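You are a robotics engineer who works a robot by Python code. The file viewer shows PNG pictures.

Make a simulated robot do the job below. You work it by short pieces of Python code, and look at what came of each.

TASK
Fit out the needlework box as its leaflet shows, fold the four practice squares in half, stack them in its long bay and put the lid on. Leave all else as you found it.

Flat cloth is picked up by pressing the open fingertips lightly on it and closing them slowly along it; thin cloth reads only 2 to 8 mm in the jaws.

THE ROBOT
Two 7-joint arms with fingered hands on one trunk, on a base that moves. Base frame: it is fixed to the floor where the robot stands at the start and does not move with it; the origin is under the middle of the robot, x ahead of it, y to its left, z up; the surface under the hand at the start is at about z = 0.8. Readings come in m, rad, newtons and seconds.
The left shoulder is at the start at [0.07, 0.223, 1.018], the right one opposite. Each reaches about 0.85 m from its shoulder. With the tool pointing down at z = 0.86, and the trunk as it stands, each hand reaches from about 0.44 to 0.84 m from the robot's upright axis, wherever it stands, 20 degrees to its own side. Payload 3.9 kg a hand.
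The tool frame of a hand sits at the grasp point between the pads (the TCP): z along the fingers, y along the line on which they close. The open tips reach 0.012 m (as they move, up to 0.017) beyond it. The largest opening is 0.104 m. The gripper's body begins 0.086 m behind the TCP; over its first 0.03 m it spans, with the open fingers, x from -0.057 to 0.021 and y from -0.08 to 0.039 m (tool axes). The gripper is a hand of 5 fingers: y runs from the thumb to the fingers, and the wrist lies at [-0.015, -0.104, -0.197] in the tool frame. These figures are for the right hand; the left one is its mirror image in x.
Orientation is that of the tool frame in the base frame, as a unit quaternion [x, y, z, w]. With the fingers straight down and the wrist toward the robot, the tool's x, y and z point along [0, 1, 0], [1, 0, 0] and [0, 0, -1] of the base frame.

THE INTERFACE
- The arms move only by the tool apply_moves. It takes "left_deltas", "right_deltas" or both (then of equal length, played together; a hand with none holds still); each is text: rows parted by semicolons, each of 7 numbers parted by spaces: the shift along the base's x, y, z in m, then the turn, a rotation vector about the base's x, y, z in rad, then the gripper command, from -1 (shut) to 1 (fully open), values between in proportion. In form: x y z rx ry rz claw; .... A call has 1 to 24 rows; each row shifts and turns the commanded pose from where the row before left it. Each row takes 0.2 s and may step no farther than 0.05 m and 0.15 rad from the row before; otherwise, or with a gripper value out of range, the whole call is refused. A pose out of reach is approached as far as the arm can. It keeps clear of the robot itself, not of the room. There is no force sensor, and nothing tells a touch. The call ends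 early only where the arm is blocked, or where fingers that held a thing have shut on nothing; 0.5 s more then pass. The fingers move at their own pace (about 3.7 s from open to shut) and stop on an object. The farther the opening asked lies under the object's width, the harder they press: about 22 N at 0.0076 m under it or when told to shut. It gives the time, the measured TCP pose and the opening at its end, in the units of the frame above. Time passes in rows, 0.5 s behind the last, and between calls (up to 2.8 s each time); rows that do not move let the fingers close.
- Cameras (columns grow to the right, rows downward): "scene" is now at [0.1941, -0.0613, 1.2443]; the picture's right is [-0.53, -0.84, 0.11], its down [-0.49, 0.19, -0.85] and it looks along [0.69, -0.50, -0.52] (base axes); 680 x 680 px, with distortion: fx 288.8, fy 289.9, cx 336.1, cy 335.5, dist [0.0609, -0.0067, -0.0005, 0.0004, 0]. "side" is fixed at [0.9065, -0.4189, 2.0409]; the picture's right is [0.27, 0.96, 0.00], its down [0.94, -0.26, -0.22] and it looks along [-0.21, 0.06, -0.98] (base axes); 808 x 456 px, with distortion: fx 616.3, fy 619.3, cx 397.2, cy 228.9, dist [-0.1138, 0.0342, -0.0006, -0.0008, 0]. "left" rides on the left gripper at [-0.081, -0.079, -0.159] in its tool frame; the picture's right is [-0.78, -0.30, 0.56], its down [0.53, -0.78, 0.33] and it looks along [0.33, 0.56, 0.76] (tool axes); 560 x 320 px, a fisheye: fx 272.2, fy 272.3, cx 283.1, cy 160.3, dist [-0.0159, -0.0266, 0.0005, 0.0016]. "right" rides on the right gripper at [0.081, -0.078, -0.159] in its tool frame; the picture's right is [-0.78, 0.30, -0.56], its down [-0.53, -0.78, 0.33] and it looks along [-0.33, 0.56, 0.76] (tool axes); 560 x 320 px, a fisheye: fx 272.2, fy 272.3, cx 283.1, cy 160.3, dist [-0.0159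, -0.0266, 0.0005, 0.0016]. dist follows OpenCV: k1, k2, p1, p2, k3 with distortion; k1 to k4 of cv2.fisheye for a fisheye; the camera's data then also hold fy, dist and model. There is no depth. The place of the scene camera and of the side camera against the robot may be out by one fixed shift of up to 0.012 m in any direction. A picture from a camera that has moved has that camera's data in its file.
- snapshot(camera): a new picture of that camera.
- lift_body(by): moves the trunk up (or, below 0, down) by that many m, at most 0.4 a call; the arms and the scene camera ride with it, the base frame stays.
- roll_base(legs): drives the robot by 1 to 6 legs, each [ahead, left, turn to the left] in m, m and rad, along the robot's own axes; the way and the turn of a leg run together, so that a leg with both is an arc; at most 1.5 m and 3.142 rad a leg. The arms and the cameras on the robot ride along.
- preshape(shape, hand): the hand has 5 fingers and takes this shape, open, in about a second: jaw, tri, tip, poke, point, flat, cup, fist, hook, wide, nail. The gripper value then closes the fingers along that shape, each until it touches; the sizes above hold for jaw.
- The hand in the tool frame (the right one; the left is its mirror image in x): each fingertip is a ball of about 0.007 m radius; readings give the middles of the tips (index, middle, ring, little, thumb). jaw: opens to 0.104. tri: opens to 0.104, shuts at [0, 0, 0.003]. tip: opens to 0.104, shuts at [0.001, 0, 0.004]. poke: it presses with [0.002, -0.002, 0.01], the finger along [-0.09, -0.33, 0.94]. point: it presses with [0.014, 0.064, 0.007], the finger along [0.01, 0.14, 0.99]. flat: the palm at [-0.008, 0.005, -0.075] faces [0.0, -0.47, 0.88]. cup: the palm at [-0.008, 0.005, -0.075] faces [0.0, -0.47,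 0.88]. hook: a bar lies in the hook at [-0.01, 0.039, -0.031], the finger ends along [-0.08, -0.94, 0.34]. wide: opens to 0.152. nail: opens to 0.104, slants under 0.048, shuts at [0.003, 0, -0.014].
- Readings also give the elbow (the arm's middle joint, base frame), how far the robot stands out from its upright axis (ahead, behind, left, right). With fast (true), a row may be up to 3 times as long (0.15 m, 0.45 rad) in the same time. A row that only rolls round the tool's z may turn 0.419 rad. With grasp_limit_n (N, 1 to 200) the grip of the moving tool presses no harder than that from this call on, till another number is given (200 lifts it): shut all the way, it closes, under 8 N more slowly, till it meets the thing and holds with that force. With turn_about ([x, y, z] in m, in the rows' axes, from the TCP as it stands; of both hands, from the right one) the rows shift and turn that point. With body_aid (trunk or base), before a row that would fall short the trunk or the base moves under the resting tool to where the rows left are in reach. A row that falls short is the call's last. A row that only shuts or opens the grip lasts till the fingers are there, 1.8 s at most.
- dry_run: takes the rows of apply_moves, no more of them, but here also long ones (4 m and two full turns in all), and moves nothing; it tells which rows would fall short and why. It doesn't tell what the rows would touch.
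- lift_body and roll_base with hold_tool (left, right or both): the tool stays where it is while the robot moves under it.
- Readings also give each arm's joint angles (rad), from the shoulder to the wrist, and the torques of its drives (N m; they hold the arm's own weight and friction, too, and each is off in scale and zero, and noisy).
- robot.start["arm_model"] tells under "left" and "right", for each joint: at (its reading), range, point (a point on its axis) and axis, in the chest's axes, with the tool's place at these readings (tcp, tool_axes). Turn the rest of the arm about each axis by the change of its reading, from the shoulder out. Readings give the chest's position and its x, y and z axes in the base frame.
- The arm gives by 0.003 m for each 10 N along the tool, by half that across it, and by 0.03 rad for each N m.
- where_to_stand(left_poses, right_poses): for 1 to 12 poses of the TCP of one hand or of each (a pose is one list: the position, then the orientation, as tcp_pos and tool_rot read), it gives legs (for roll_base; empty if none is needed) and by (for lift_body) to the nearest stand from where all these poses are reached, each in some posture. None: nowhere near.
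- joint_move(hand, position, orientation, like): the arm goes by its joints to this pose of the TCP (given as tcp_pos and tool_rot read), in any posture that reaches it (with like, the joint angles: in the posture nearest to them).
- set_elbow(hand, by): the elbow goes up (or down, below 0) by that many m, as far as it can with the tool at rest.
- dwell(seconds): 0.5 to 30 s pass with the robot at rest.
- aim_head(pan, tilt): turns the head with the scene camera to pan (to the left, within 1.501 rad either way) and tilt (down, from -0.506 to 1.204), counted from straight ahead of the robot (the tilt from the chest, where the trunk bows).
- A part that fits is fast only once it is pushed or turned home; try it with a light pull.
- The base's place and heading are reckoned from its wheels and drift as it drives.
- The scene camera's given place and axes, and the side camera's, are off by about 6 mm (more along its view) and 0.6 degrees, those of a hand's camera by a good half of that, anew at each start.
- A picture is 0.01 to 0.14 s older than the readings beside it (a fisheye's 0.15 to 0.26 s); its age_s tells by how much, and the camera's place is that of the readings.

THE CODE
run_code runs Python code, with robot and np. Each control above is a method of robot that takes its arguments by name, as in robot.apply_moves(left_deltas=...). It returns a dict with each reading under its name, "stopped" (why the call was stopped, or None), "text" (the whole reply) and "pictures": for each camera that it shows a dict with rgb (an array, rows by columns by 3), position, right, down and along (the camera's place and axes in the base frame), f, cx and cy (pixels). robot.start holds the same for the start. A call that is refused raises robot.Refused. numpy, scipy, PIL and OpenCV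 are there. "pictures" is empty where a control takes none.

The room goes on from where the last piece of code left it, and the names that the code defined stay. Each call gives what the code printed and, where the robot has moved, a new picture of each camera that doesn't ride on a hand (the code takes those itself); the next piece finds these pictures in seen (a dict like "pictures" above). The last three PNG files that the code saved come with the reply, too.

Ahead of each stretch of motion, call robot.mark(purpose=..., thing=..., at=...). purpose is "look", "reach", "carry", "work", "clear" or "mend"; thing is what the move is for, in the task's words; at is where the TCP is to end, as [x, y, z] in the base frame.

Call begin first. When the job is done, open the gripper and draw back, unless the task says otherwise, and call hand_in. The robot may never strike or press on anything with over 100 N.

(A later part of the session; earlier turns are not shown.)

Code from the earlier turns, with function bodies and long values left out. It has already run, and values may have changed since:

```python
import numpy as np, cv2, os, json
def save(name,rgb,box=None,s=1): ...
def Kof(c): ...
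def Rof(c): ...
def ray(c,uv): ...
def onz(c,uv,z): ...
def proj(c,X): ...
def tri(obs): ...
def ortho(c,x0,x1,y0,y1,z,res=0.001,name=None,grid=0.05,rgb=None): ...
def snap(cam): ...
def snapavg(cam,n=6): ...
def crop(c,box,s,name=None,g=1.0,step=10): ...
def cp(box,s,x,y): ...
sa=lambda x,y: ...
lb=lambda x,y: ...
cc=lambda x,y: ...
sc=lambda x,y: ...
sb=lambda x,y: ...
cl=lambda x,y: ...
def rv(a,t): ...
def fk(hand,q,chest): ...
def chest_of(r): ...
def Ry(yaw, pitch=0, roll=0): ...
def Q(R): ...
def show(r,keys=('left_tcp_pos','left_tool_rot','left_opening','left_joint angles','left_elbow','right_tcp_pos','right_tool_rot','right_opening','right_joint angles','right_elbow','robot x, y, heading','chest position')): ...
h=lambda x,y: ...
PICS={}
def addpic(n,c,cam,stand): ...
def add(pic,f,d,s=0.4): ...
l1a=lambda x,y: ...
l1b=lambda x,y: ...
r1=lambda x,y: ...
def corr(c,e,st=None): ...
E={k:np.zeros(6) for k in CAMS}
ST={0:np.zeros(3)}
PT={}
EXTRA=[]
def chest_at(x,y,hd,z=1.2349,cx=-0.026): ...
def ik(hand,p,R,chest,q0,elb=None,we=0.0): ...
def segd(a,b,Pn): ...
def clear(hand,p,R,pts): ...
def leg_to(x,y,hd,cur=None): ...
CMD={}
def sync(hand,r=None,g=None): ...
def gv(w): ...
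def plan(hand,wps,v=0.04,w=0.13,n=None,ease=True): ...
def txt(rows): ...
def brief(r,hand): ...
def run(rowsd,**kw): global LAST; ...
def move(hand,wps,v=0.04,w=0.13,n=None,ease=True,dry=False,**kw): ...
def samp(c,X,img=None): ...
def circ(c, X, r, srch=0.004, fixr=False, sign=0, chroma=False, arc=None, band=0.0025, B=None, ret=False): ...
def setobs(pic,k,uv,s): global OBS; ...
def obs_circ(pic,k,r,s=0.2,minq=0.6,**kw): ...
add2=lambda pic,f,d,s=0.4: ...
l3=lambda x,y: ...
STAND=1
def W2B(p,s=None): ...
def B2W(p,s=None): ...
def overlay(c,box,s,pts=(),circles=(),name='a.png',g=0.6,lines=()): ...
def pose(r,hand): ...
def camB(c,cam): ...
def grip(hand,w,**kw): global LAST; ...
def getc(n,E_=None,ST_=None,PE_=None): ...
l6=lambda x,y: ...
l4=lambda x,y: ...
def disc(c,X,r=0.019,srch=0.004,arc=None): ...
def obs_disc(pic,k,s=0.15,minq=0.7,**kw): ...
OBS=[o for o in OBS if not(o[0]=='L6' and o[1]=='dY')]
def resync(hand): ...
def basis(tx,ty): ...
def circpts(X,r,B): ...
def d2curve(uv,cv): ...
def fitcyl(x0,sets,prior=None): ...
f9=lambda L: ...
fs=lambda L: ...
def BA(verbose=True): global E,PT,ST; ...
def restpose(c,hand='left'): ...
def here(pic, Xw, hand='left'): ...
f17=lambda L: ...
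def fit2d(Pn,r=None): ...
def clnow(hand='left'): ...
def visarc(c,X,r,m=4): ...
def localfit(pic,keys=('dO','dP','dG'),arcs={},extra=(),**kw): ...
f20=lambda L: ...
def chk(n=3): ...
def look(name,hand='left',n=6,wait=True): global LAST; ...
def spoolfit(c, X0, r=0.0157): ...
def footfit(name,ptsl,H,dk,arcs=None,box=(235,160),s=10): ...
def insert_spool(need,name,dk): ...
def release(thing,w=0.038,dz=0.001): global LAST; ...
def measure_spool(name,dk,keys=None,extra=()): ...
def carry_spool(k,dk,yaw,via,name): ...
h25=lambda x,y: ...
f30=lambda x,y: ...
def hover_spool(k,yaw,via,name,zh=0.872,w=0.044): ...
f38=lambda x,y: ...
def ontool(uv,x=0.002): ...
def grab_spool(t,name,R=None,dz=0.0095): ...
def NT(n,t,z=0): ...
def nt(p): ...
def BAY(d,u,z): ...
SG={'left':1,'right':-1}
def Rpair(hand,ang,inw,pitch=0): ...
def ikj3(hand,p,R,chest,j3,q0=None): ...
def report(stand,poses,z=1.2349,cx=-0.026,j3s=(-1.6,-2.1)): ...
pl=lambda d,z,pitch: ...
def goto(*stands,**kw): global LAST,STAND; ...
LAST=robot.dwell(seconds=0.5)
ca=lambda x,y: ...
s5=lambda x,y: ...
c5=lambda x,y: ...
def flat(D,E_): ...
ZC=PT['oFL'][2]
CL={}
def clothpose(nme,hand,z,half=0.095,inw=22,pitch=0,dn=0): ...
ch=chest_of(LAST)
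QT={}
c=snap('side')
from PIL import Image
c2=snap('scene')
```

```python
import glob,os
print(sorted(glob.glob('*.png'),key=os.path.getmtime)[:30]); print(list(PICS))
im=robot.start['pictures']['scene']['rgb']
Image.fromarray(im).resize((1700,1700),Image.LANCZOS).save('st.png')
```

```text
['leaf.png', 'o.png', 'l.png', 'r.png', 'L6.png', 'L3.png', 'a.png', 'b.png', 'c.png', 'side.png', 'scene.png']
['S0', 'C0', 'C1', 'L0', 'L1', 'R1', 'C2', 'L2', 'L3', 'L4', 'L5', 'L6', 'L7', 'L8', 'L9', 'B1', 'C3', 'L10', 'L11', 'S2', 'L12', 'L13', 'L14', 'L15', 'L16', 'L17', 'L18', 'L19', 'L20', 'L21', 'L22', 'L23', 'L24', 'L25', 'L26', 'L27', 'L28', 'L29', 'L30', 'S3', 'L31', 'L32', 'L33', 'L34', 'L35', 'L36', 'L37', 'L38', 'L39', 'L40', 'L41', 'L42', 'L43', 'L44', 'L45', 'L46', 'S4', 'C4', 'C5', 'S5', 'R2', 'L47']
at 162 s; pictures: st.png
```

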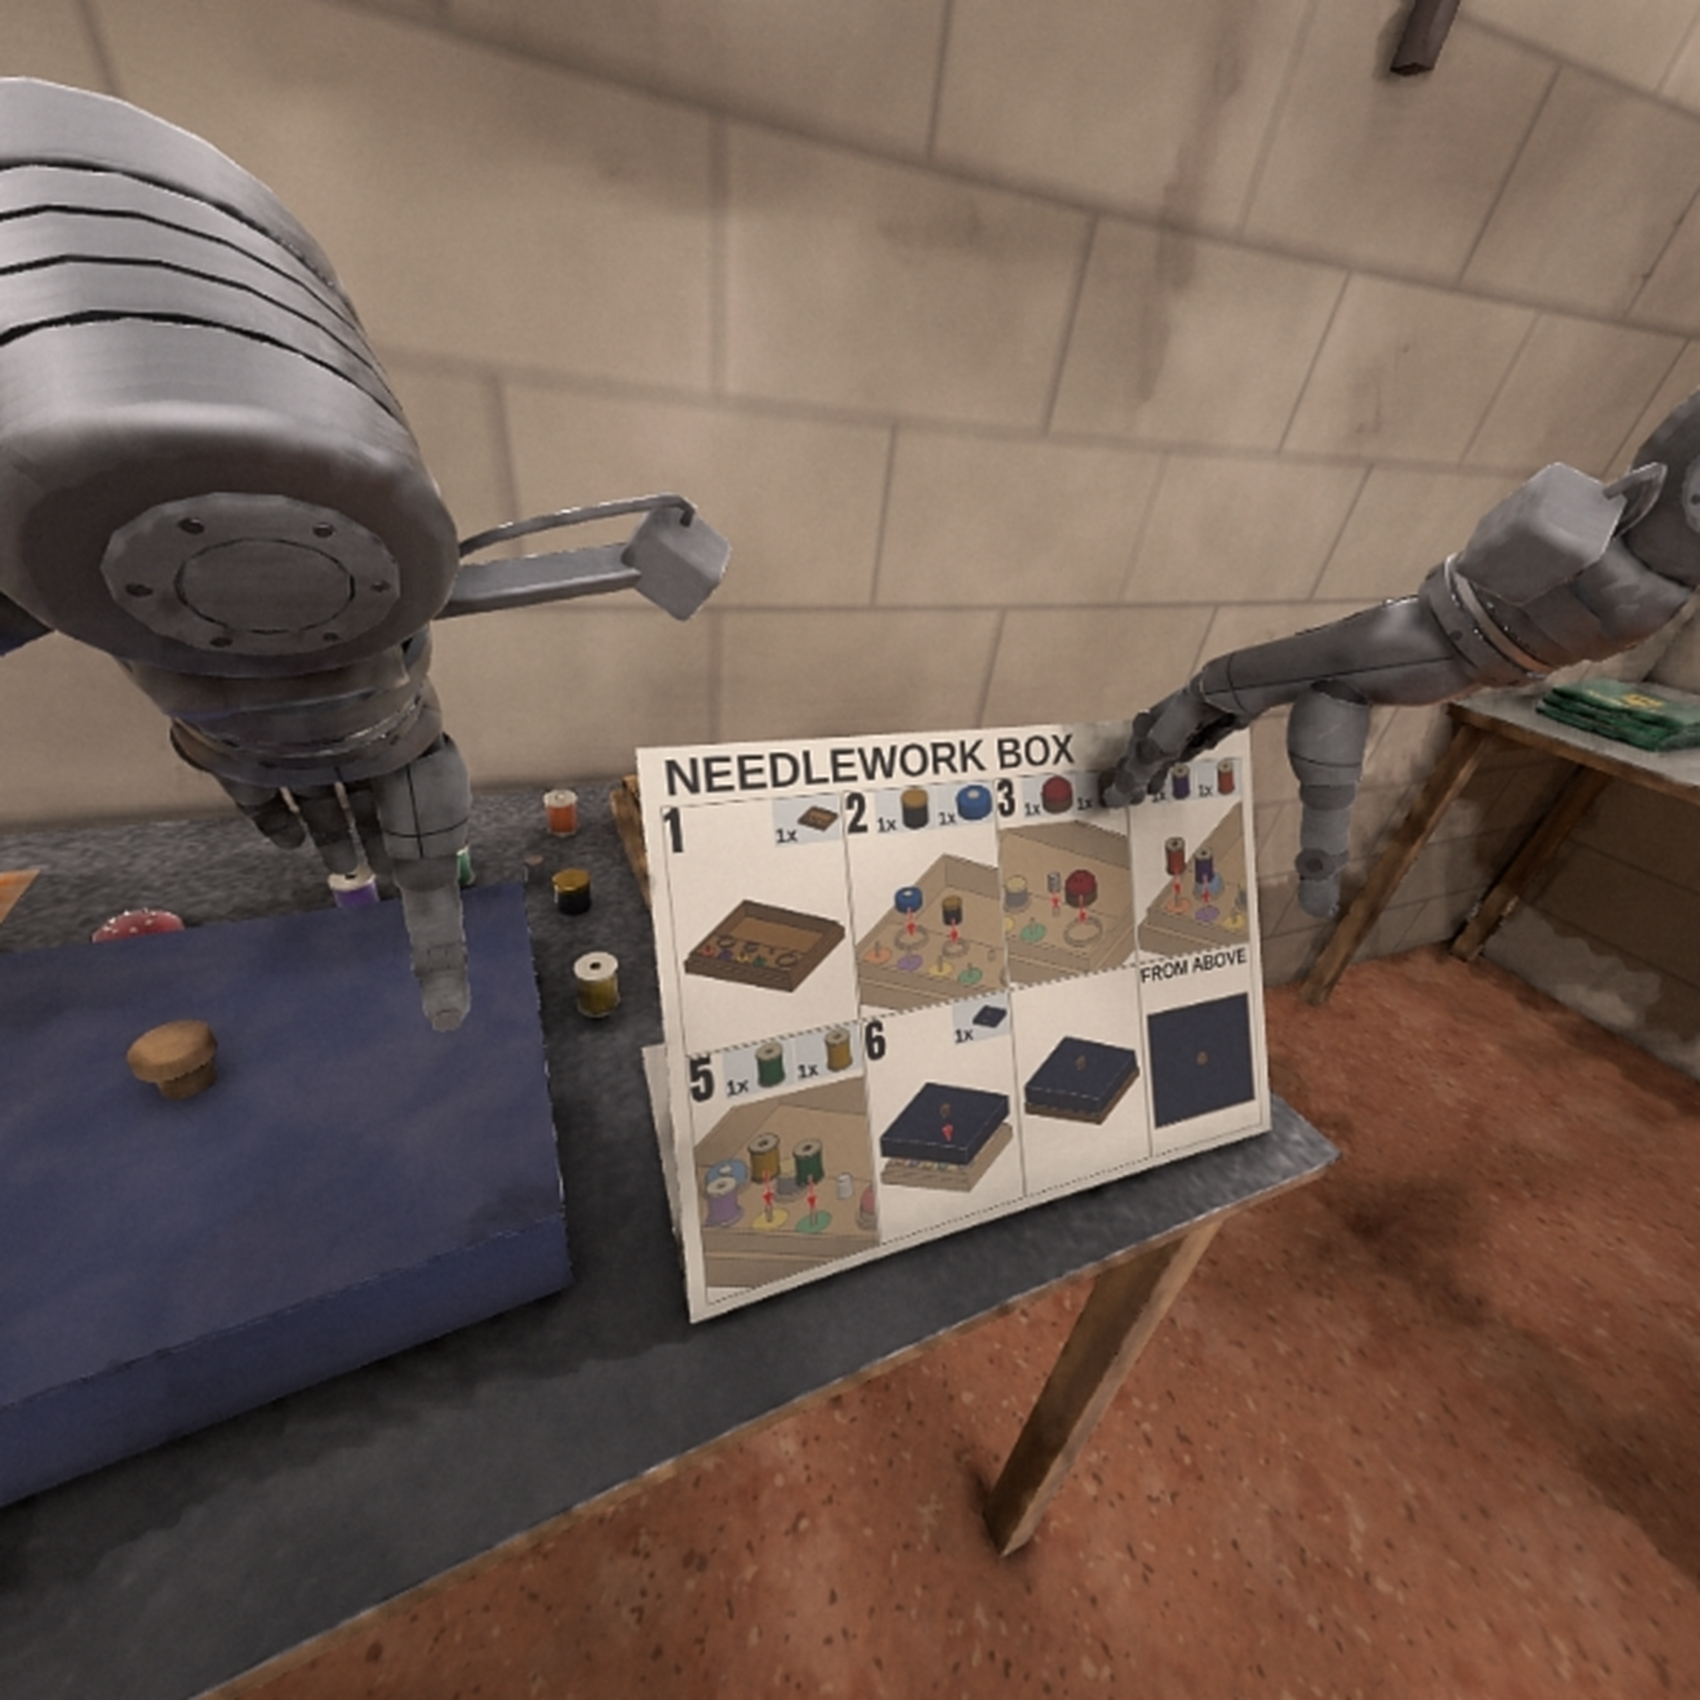

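```python
p,R=clothpose('orange','left',0.90)
robot.mark(purpose='reach',thing='orange practice square',at=[float(x) for x in clothpose('orange','left',0.817)[0]])
for hand in ('left','right'):
    p,R=clothpose('orange',hand,0.90)
    LAST=robot.joint_move(hand=hand,position=[float(x) for x in p],orientation=[float(x) for x in Q(R)],like=[float(x) for x in QT[hand]])
    print(LAST['stopped']); brief(LAST,hand); sync(hand); CMD[hand][0]=p; CMD[hand][1]=R; clnow(hand)
look('L48','left'); look('R3','right',wait=False)
Image.fromarray(np.vstack([PICS['L48']['c']['rgb'],PICS['R3']['c']['rgb']]).astype(np.uint8)).resize((1120,1280),Image.LANCZOS).save('a.png')
```

```text
None
left t163.2 stop None tcp [0.8833 0.4186 0.8997] err mm [  20.1 -132.7 -149.3] rot err deg [ 0.17 -0.3   7.38] open 0.0488 elb [0.635, 0.7, 1.231] q [ 1.61  0.56 -2.07  1.43  1.17 -0.55  0.8 ]
   clear {'up': 0.732, 'fore': 0.66, 'hand': 0.66, 'cam': 0.585}
None
right t167.7 stop None tcp [0.8521 0.2309 0.9001] err mm [ 278.7  353.1 -339.7] rot err deg [ 0.28 -0.11 21.26] open 0.104 elb [0.556, 0.004, 1.23] q [ 1.61  0.34 -2.07  1.38  1.09 -0.64  1.04]
   clear {'up': 0.178, 'fore': 0.193, 'hand': 0.383, 'cam': 0.492}
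at 168 s; pictures: scene, side, a.png
```

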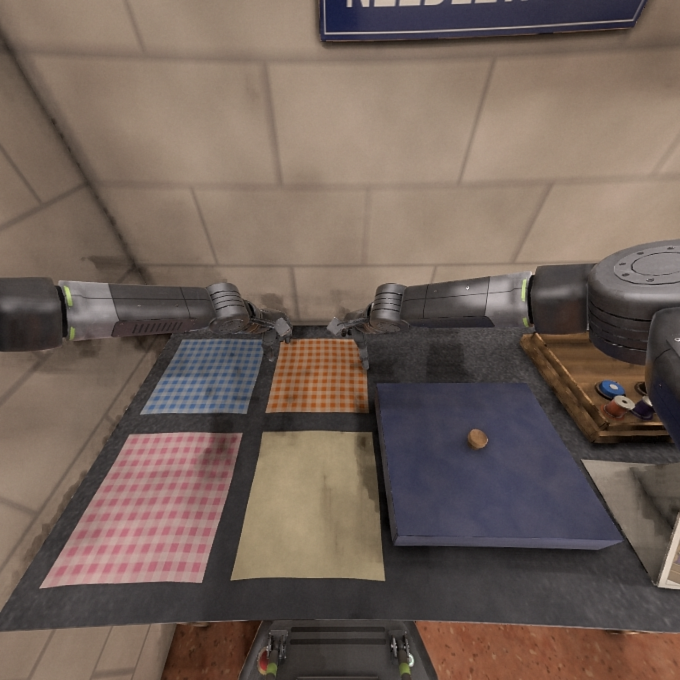

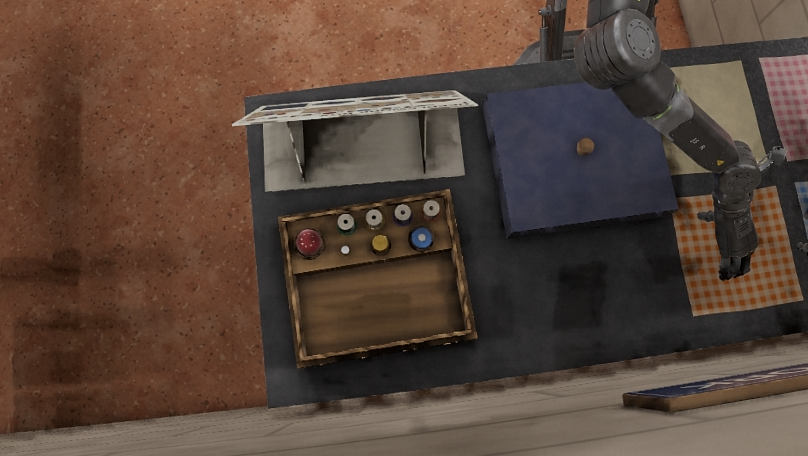

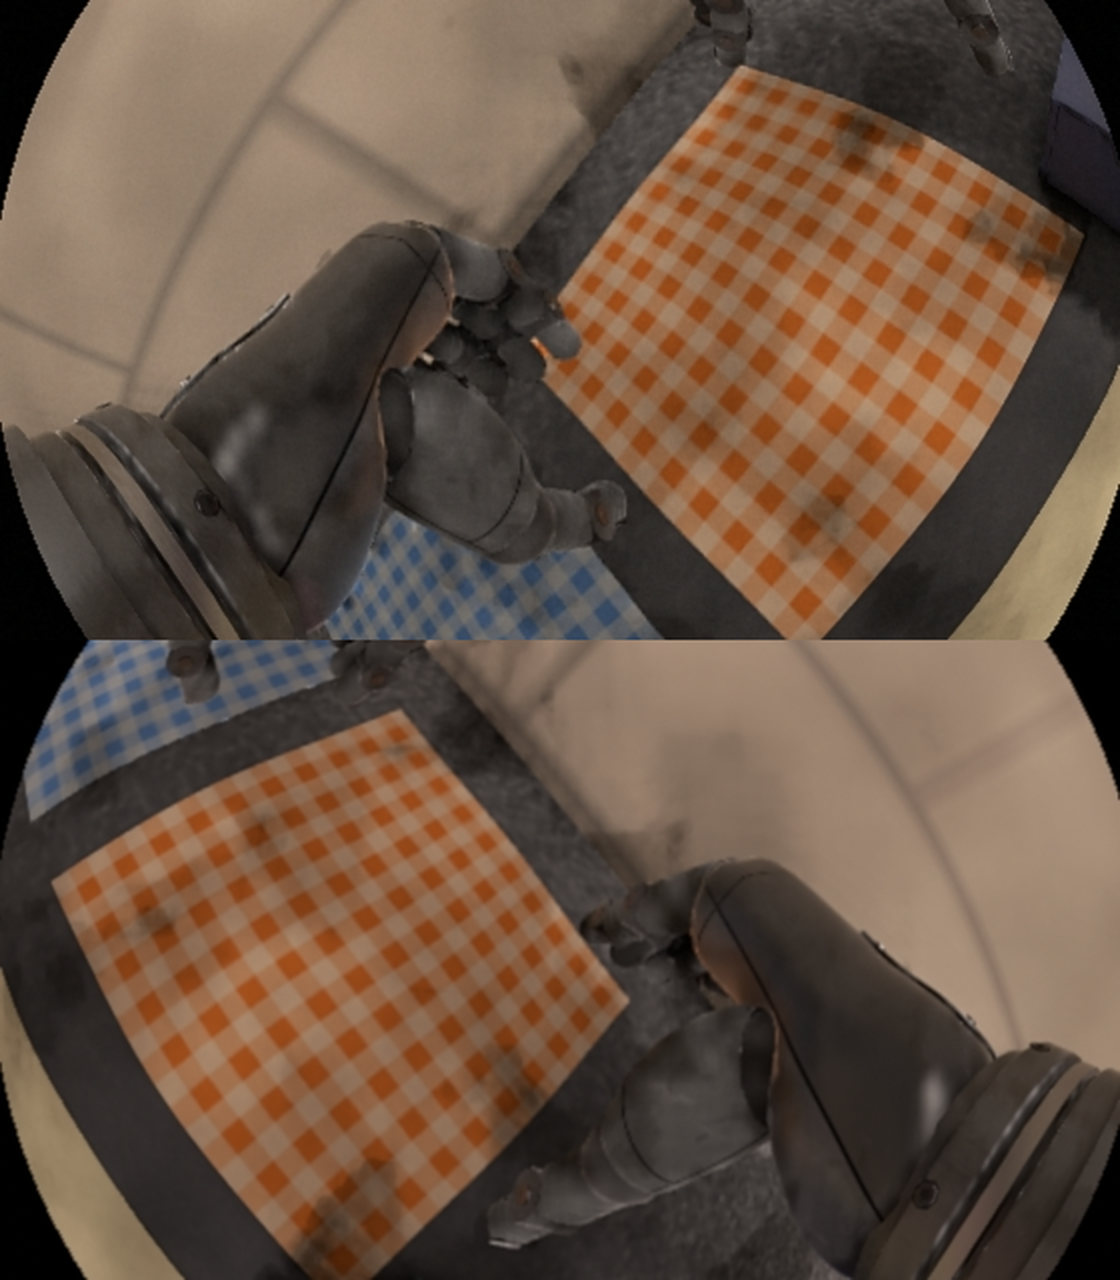

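```python
for nm in ['L48','R3']:
    c=getc(nm)
    print(nm,{k:np.round(proj(c,PT[k]),1) for k in ['oFL','oFR','oNL','oNR']})
print({k:PT[k] for k in ['oFL','oFR','oNL','oNR']})
```

```text
L48 {'oFL': array([256. , 177.4]), 'oFR': array([370.2,  30.8]), 'oNL': array([402.4, 331.3]), 'oNR': array([544.4, 117.9])}
R3 {'oFL': array([195.5,  32. ]), 'oFR': array([312., 179.]), 'oNL': array([ 20.8, 119.2]), 'oNR': array([163.4, 334. ])}
{'oFL': array([1.0106, 0.4361, 0.807 ]), 'oFR': array([0.9738, 0.1894, 0.8069]), 'oNL': array([0.7643, 0.4743, 0.8069]), 'oNR': array([0.726 , 0.2295, 0.807 ])}
at 168 s; pictures: none, as the robot has not moved
```

```python
def move2(wl,wr,v=0.04,w=0.13,n=None,ease=True,dry=False,**kw):
    a,ea=plan('left',wl,v,w,n,ease); b,eb=plan('right',wr,v,w,n,ease)
    while len(a)!=len(b):
        N=max(len(a),len(b)); a,ea=plan('left',wl,v,w,N,ease); b,eb=plan('right',wr,v,w,N,ease)
    if dry:
        print(len(a),robot.dry_run(left_deltas=txt(a[:24]),right_deltas=txt(b[:24]))['text']); return
    ok=run({'left':a,'right':b},**kw); CMD['left']=ea; CMD['right']=eb; brief(LAST,'left'); brief(LAST,'right')
    if not ok: sync('left'); sync('right'); raise RuntimeError('stopped')
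def tips(hand):
    return np.array(LAST[hand+'_fingertips'])
print(tips('left'),tips('right'))
print([k for k in LAST.keys()])
W=lambda hand,z,g=gv(0.05),**k:(*clothpose('orange',hand,z,**k),g)
move2([W('left',0.84),W('left',0.822)],[W('right',0.84),W('right',0.822)],n=10,dry=True)
```

```text
[[-0.0061  0.0307  0.0041]
 [ 0.0109  0.0323  0.004 ]
 [ 0.0284  0.0332 -0.0002]
 [ 0.0433  0.0344 -0.012 ]
 [ 0.     -0.0331  0.0021]] [[ 0.0061  0.0585  0.0031]
 [-0.0112  0.0594  0.0034]
 [-0.0286  0.0593  0.    ]
 [-0.0425  0.0572 -0.0189]
 [ 0.0003 -0.0593  0.0022]]
['stopped', 'text', 'clock', 'left_tcp_pos', 'left_tool_rot', 'left_opening', 'left_shape', 'left_fingertips', 'left_joint angles', 'left_joint torques', 'left_elbow', 'right_tcp_pos', 'right_tool_rot', 'right_opening', 'right_shape', 'right_fingertips', 'right_joint angles', 'right_joint torques', 'right_elbow', 'trunk travel left (down, up)', 'robot x, y, heading', 'stands out', 'chest position', 'chest axes', 'head pan, tilt', 'pictures']
10 every row is in reach
left fingertips at the last pose, as now bent (base frame): [[0.906, 0.397, 0.818], [0.916, 0.411, 0.818], [0.925, 0.425, 0.822], [0.934, 0.438, 0.834], [0.854, 0.436, 0.819]]
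right fingertips at the last pose, as now bent (base frame): [[0.907, 0.25, 0.819], [0.912, 0.233, 0.818], [0.916, 0.217, 0.822], [0.917, 0.202, 0.841], [0.794, 0.218, 0.82]]
at 168 s; pictures: scene, side
```

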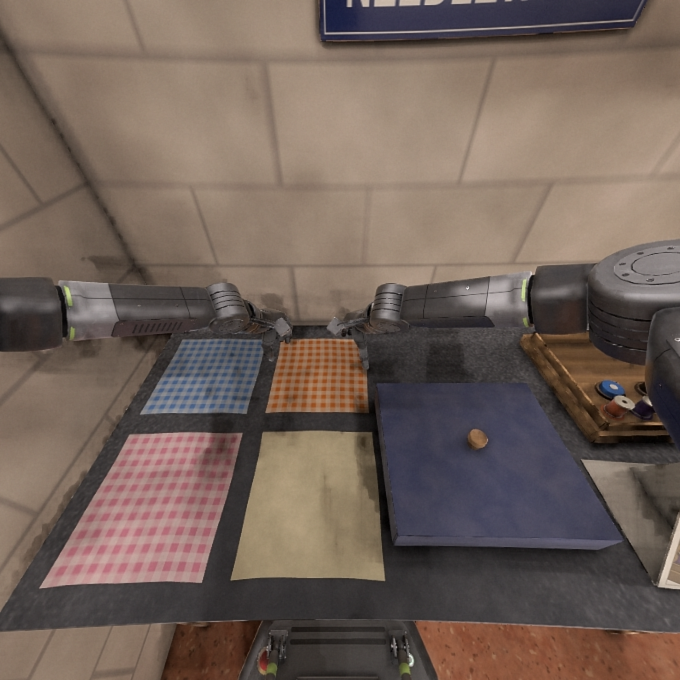

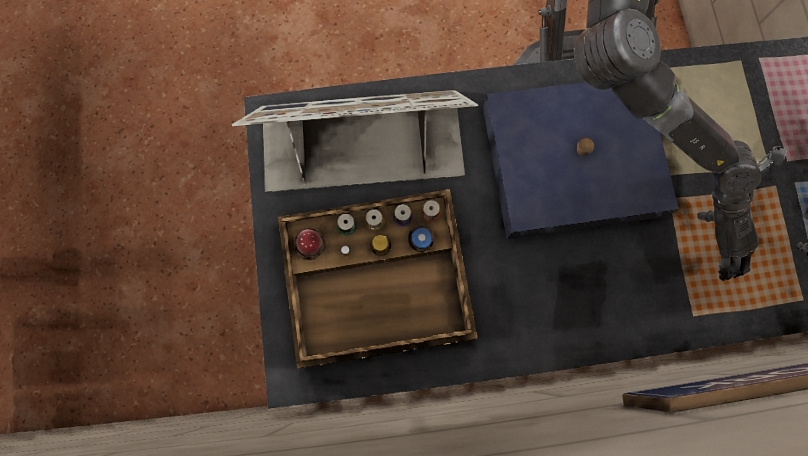

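```python
W=lambda hand,z,g=gv(0.05),**k:(*clothpose('orange',hand,z,pitch=1.5,**k),g)
move2([W('left',0.835),W('left',0.818)],[W('right',0.835),W('right',0.818)],n=11)
print(LAST['left_joint torques'],LAST['right_joint torques']); print(tips('left'),tips('right'))
look('L49','left'); look('R4','right',wait=False)
brief(LAST,'left'); brief(LAST,'right'); print(LAST['left_joint torques'],LAST['right_joint torques'])
def both(a,b,name='a.png',s=2):
    Image.fromarray(np.vstack([PICS[a]['c']['rgb'],PICS[b]['c']['rgb']]).astype(np.uint8)).resize((560*s,640*s),Image.LANCZOS).save(name)
both('L49','R4')
```

```text
left t171.4 stop None tcp [0.883  0.4194 0.8175] err mm [ 0.5  0.8 -0.5] rot err deg [-0.01  0.29  0.06] open 0.0488 elb [0.636, 0.685, 1.177] q [ 1.43  0.51 -2.06  1.3   0.94 -0.45  0.93]
right t171.4 stop None tcp [0.8519 0.2311 0.8178] err mm [-0.1  0.  -0.2] rot err deg [ 0.15  0.08 -0.17] open 0.0504 elb [0.558, 0.021, 1.173] q [ 1.43  0.29 -2.08  1.24  0.86 -0.55  1.16]
[19.05, 0.24, 7.0, -0.11, -0.26, 0.48, 0.02] [18.63, 0.59, 6.39, -0.02, -0.42, 0.34, -0.09]
[[-0.0061  0.0307  0.0041]
 [ 0.0109  0.0323  0.004 ]
 [ 0.0284  0.0332 -0.0002]
 [ 0.0433  0.0344 -0.012 ]
 [ 0.     -0.0331  0.0021]] [[ 0.0054  0.0321  0.0033]
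 [-0.0108  0.0323  0.0039]
 [-0.027   0.0335 -0.0003]
 [-0.0432  0.0357 -0.0115]
 [-0.0001 -0.033   0.0031]]
left t171.9 stop None tcp [0.8829 0.4186 0.8179] err mm [ 0.4  0.  -0.1] rot err deg [-0.01  0.29  0.06] open 0.0488 elb [0.636, 0.684, 1.177] q [ 1.43  0.51 -2.06  1.3   0.94 -0.45  0.93]
right t171.9 stop None tcp [0.8519 0.2311 0.8178] err mm [-0.1  0.  -0.2] rot err deg [ 0.15  0.08 -0.17] open 0.0504 elb [0.558, 0.021, 1.173] q [ 1.43  0.29 -2.08  1.24  0.86 -0.55  1.16]
[18.8, 0.41, 6.75, -0.34, -0.23, 0.57, -0.01] [18.8, 0.37, 6.41, 0.02, -0.38, 0.35, -0.09]
at 172 s; pictures: scene, side, a.png
```

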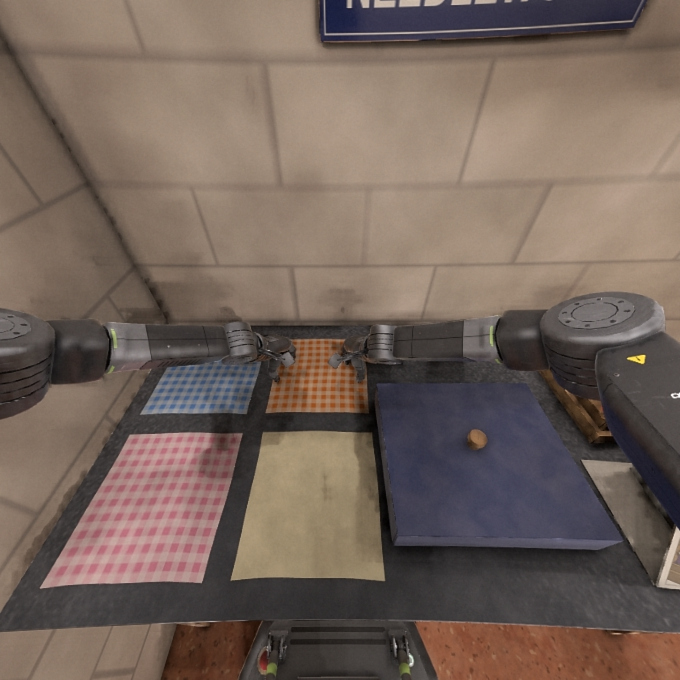

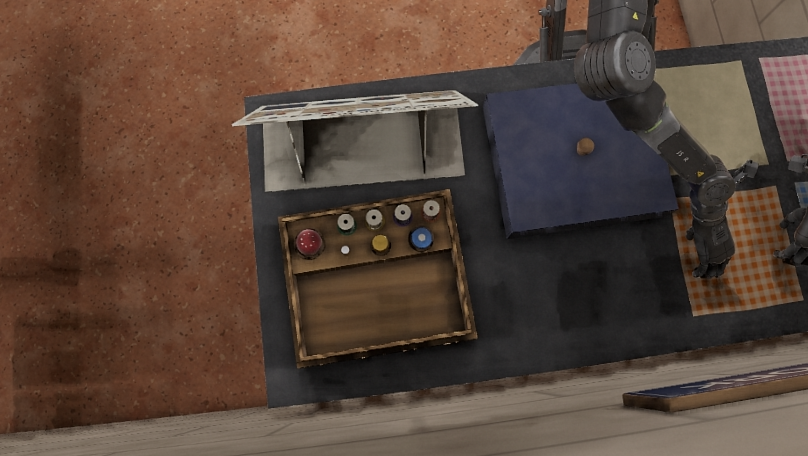

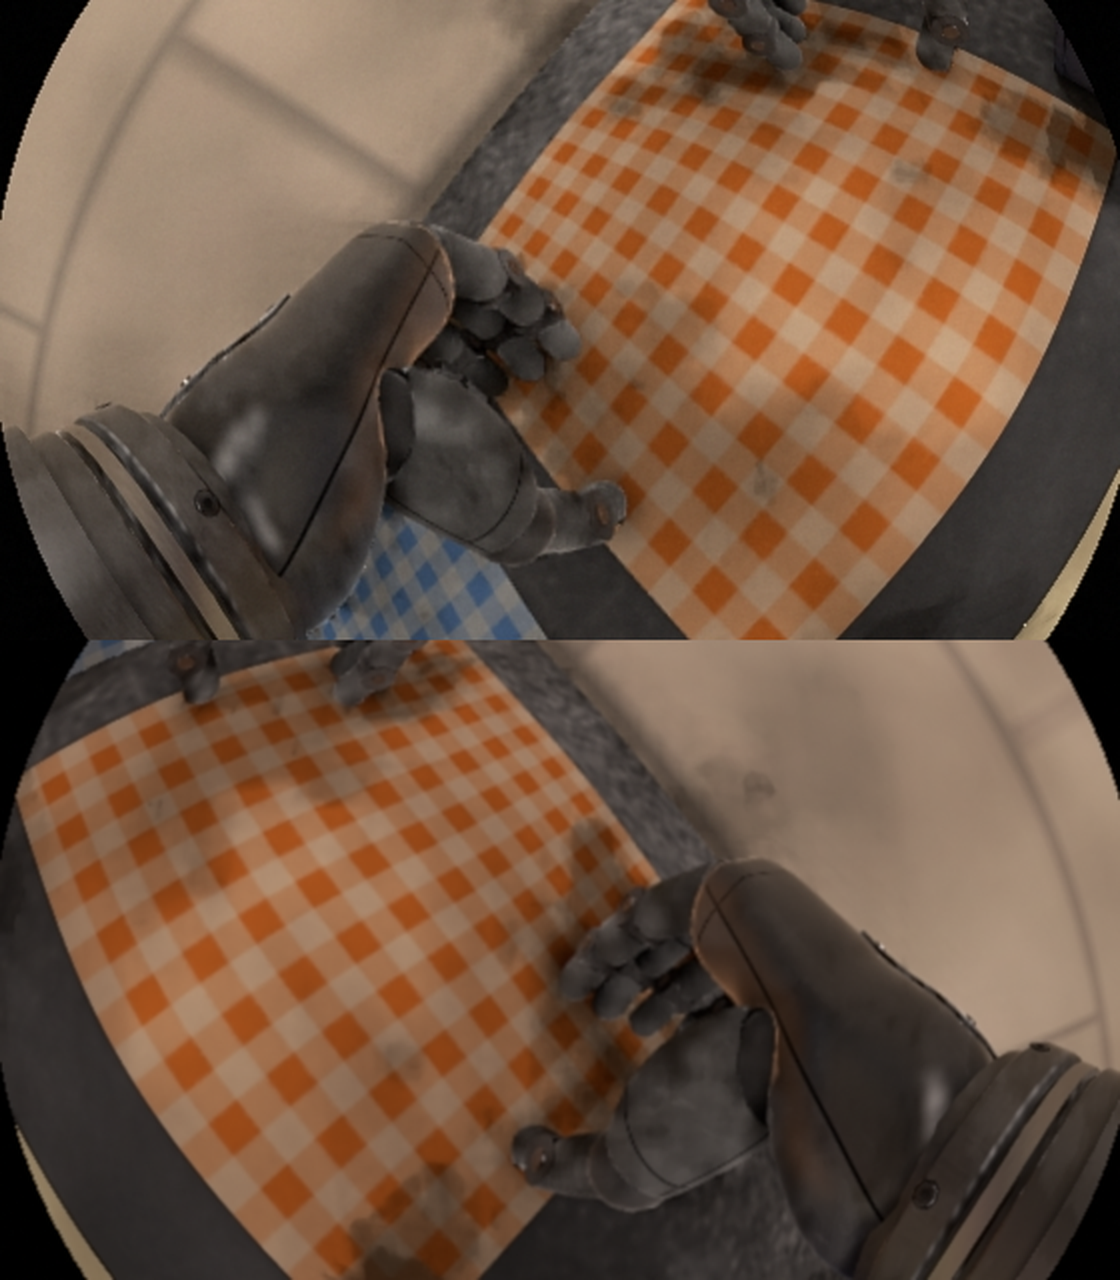

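```python
move2([W('left',0.814)],[W('right',0.814)],n=2)
print(LAST['left_joint torques'],LAST['right_joint torques']); print(tips('left')[[0,1,4]],tips('right')[[0,1,4]])
```

```text
left t172.8 stop None tcp [0.8822 0.4186 0.8142] err mm [-0.3  0.   0.2] rot err deg [-0.01  0.29  0.16] open 0.0488 elb [0.636, 0.684, 1.174] q [ 1.42  0.51 -2.06  1.3   0.93 -0.45  0.94]
right t172.8 stop None tcp [0.8523 0.2312 0.8145] err mm [0.3 0.1 0.5] rot err deg [ 0.15  0.08 -0.17] open 0.0504 elb [0.558, 0.022, 1.171] q [ 1.42  0.29 -2.08  1.23  0.86 -0.55  1.16]
[18.03, 0.87, 6.85, -0.53, -0.27, 0.61, -0.09] [18.22, -0.47, 6.7, 0.0, -0.4, 0.33, -0.04]
[[-0.0061  0.0307  0.0041]
 [ 0.0109  0.0323  0.004 ]
 [ 0.     -0.0331  0.0021]] [[ 0.0054  0.0321  0.0033]
 [-0.0108  0.0323  0.0039]
 [-0.0001 -0.033   0.0031]]
at 173 s; pictures: scene, side
```

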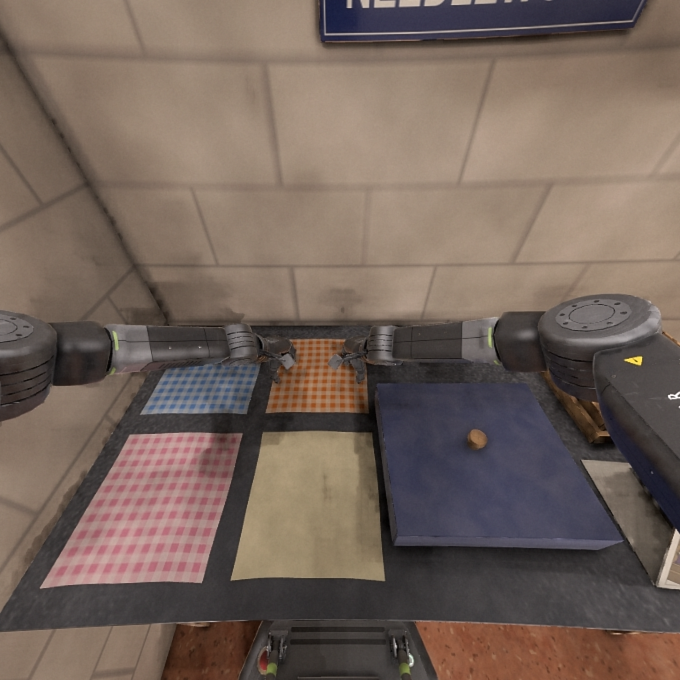

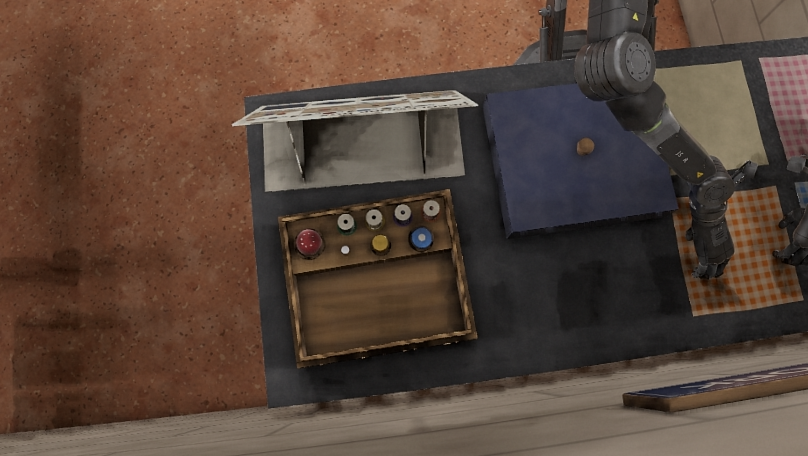

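```python
move2([W('left',0.811)],[W('right',0.811)],n=2)
print(LAST['left_joint torques'],LAST['right_joint torques']); print(tips('left')[[0,1,4]],tips('right')[[0,1,4]])
```

```text
left t173.5 stop None tcp [0.882  0.4187 0.8117] err mm [-0.5  0.1  0.7] rot err deg [-0.01  0.29  0.06] open 0.0488 elb [0.636, 0.683, 1.172] q [ 1.41  0.51 -2.06  1.29  0.93 -0.45  0.94]
right t173.5 stop None tcp [0.852  0.2312 0.8127] err mm [0.  0.1 1.7] rot err deg [ 0.15  0.08 -0.17] open 0.0504 elb [0.558, 0.023, 1.169] q [ 1.42  0.28 -2.08  1.22  0.86 -0.55  1.15]
[18.08, 0.19, 6.21, -0.16, -0.11, 0.49, -0.07] [17.18, -0.33, 5.47, 0.33, -0.18, 0.31, -0.17]
[[-0.0061  0.0307  0.0041]
 [ 0.0109  0.0323  0.004 ]
 [ 0.0012 -0.033   0.0033]] [[ 0.0054  0.0321  0.0033]
 [-0.0108  0.0323  0.0039]
 [-0.0001 -0.033   0.0031]]
at 174 s; pictures: scene, side
```

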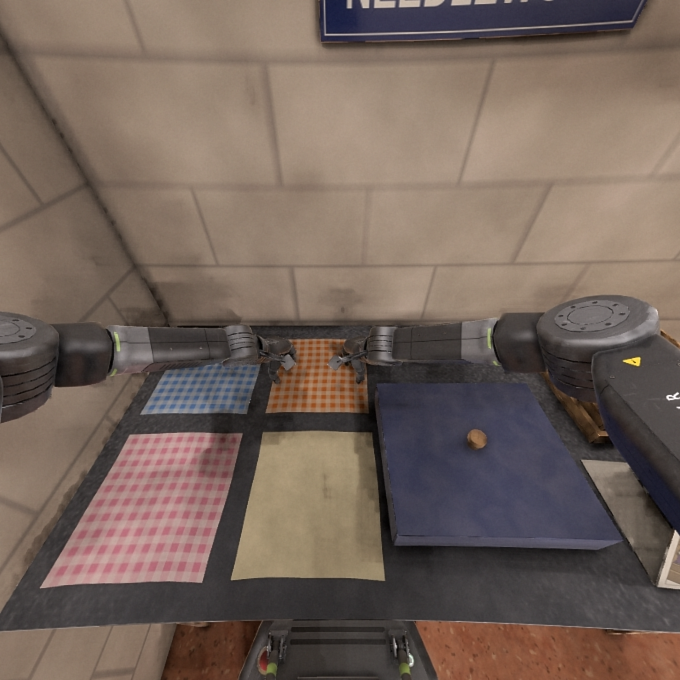

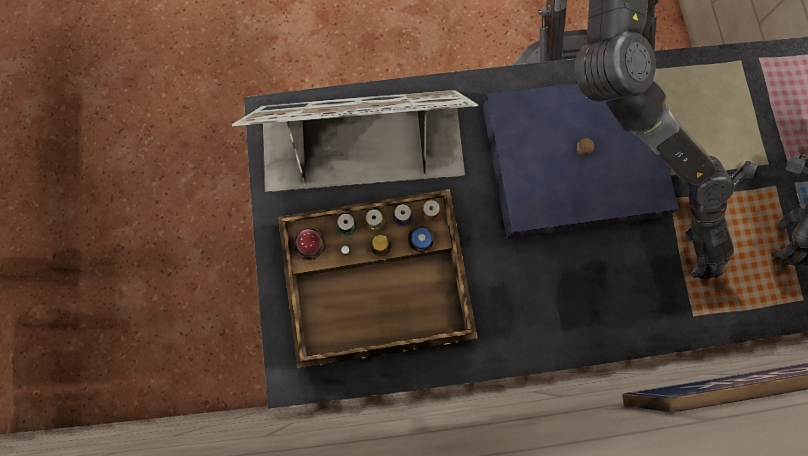

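```python
robot.mark(purpose='reach',thing='orange practice square',at=[float(x) for x in clothpose('orange','left',0.811)[0]])
def pinch(zl,zr,w0=0.05,N=10,hold=3):
    rows={}
    for hand,z in(('left',zl),('right',zr)):
        r=np.zeros((N+1+hold,7)); r[0,2]=z-CMD[hand][0][2]; r[0,6]=gv(w0)
        r[1:N+1,6]=[gv(w) for w in np.linspace(w0,0,N+1)[1:]]; r[N+1:,6]=-1
        rows[hand]=r; CMD[hand][0]=CMD[hand][0].copy(); CMD[hand][0][2]=z; CMD[hand][2]=-1
    run(rows,grasp_limit_n=200); brief(LAST,'left'); brief(LAST,'right')
    print(LAST['left_joint torques'],LAST['right_joint torques']); print(tips('left')[[0,1,4]],tips('right')[[0,1,4]])
pinch(0.809,0.810)
look('L50','left',wait=False); look('R5','right',wait=False); both('L50','R5')
```

```text
STOPPED stopped in row 2 (left hand): the held thing left the tool; the commanded pose is now the measured one
clock: 175.2
left_tcp_pos: [0.884, 0.4172, 0.8123]
left_tool_rot: [0.871, 0.491, 0.01, 0.007]
left_opening: 0.0476
left_shape: jaw
left_fingertips: [[-0.0052, 0.0291, 0.0037], [0.0115, 0.0295, 0.0041], [0.0271, 0.0303, 0.0005], [0.0432, 0.0325, -0.0118], [0.0006, -0.037, 0.0039]]
left_joint angles: [1.41, 0.504, -2.053, 1.285, 0.925, -0.45, 0.939]
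left_joint torques: [17.74, 1.26, 6.9, 0.42, -0.33, 0.44, 0.02]
left_elbow: [0.636, 0.682, 1.172]
right_tcp_pos: [0.8522, 0.2316, 0.8131]
right_tool_rot: [0.625, 0.78, 0.005, 0.008]
right_opening: 0.0444
right_shape: jaw
right_fingertips: [[0.0057, 0
left t175.2 stop stopped in row 2 (left hand): the held thing left the tool; the commanded pose is now the measured one tcp [0.884  0.4172 0.8123] err mm [ 1.5 -1.4  3.3] rot err deg [0.1  0.09 0.06] open 0.0476 elb [0.636, 0.682, 1.172] q [ 1.41  0.5  -2.05  1.28  0.92 -0.45  0.94]
right t175.2 stop stopped in row 2 (left hand): the held thing left the tool; the commanded pose is now the measured one tcp [0.8522 0.2316 0.8131] err mm [0.2 0.5 3.1] rot err deg [ 0.12  0.41 -0.17] open 0.0444 elb [0.558, 0.023, 1.17] q [ 1.42  0.28 -2.08  1.22  0.88 -0.55  1.14]
[17.74, 1.26, 6.9, 0.42, -0.33, 0.44, 0.02] [18.14, 0.63, 6.27, 0.27, -0.39, 0.23, -0.02]
[[-0.0052  0.0291  0.0037]
 [ 0.0115  0.0295  0.0041]
 [ 0.0006 -0.037   0.0039]] [[ 0.0057  0.0299  0.0043]
 [-0.0111  0.0307  0.0043]
 [ 0.0005 -0.0293  0.0034]]
at 175 s; pictures: scene, side, a.png
```

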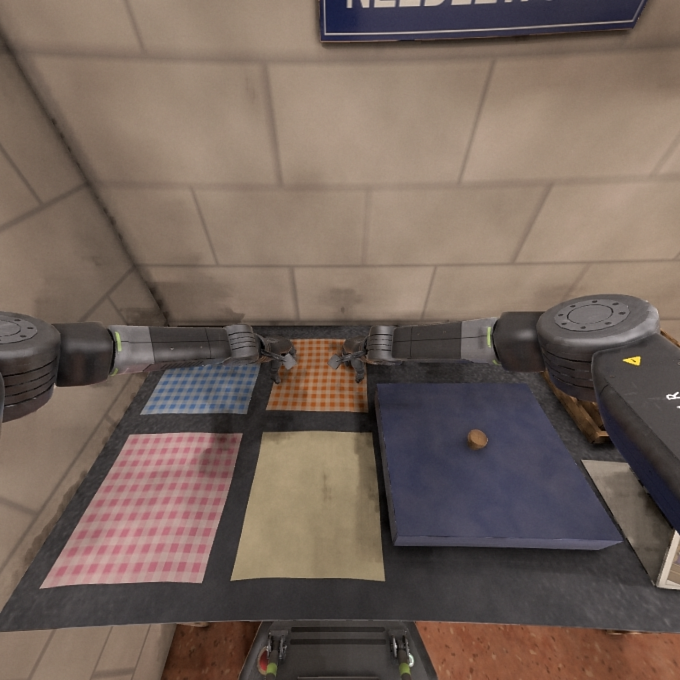

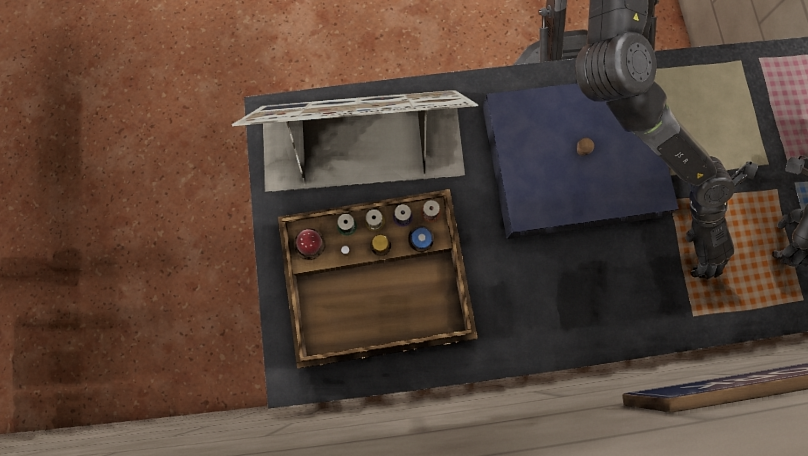

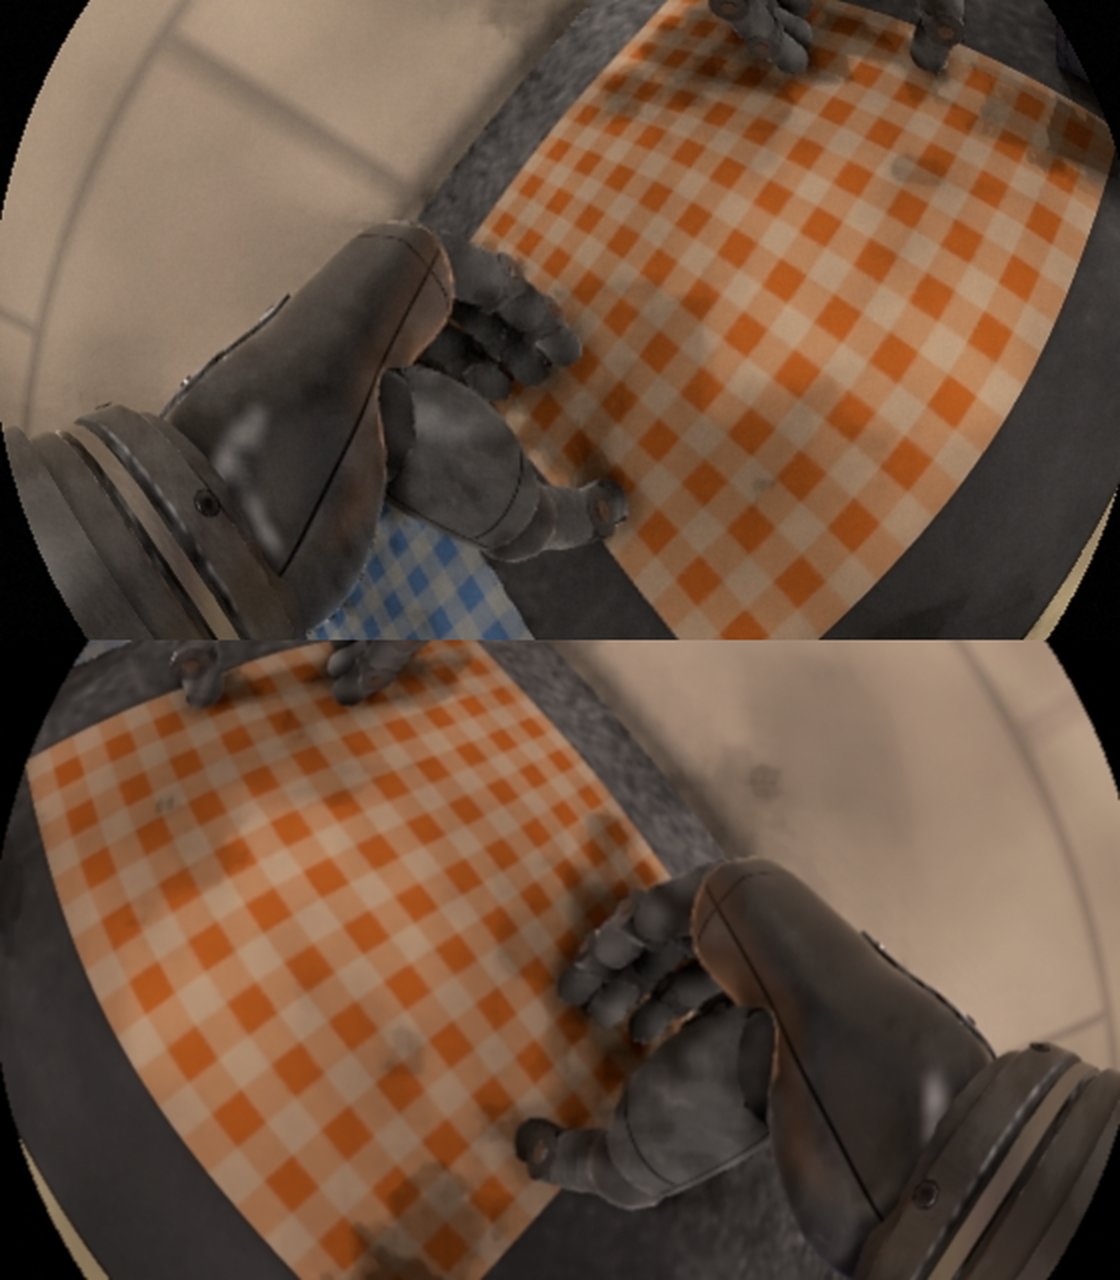

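```python
sync('left'); sync('right')
def pinch(zl,zr,w0=0.05,N=10,hold=3,**kw):
    rows={}
    for hand,z in(('left',zl),('right',zr)):
        r=np.zeros((N+hold,7)); r[0,2]=z-CMD[hand][0][2]
        r[:N,6]=[gv(w) for w in np.linspace(w0,0,N+1)[1:]]; r[N:,6]=-1
        rows[hand]=r; CMD[hand][0]=CMD[hand][0].copy(); CMD[hand][0][2]=z; CMD[hand][2]=-1
    ok=run(rows,**kw); brief(LAST,'left'); brief(LAST,'right')
    print(LAST['left_joint torques'],LAST['right_joint torques']); print(tips('left')[[0,1,4]],tips('right')[[0,1,4]])
    if not ok: sync('left'); sync('right')
    return ok
pinch(0.8103,0.811,w0=0.045,N=9)
look('L50','left',wait=False); look('R5','right',wait=False); both('L50','R5')
```

```text
STOPPED stopped in row 12 (right hand): the held thing left the tool; the commanded pose is now the measured one
clock: 181.7
left_tcp_pos: [0.8838, 0.4167, 0.8116]
left_tool_rot: [0.871, 0.491, 0.011, 0.008]
left_opening: 0.0056
left_shape: jaw
left_fingertips: [[-0.0063, 0.0139, 0.0043], [0.0111, 0.0083, 0.0035], [0.0274, 0.0044, 0.0017], [0.043, 0.0076, -0.0121], [-0.0025, -0.0013, -0.0001]]
left_joint angles: [1.407, 0.503, -2.049, 1.283, 0.922, -0.449, 0.941]
left_joint torques: [17.97, 1.65, 6.04, -0.31, -0.29, 0.22, -0.02]
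left_elbow: [0.636, 0.682, 1.171]
right_tcp_pos: [0.8527, 0.2295, 0.8124]
right_tool_rot: [0.627, 0.779, 0.006, 0.009]
right_opening: 0.0
right_shape: jaw
right_fingertips: [[0.
left t181.7 stop stopped in row 12 (right hand): the held thing left the tool; the commanded pose is now the measured one tcp [0.8838 0.4167 0.8116] err mm [-0.2 -0.5  1.3] rot err deg [-0.04 -0.16 -0.  ] open 0.0056 elb [0.636, 0.682, 1.171] q [ 1.41  0.5  -2.05  1.28  0.92 -0.45  0.94]
right t181.7 stop stopped in row 12 (right hand): the held thing left the tool; the commanded pose is now the measured one tcp [0.8527 0.2295 0.8124] err mm [ 0.5 -2.1  1.4] rot err deg [ 0.02 -0.16 -0.25] open 0.0 elb [0.557, 0.022, 1.169] q [ 1.42  0.28 -2.08  1.22  0.87 -0.55  1.15]
[17.97, 1.65, 6.04, -0.31, -0.29, 0.22, -0.02] [17.4, 0.02, 6.25, 0.55, -0.24, 0.48, -0.01]
[[-0.0063  0.0139  0.0043]
 [ 0.0111  0.0083  0.0035]
 [-0.0025 -0.0013 -0.0001]] [[ 0.0063  0.0062  0.0048]
 [-0.0119 -0.0022  0.0034]
 [-0.0001  0.0008  0.0015]]
at 186 s; pictures: scene, side, a.png
```

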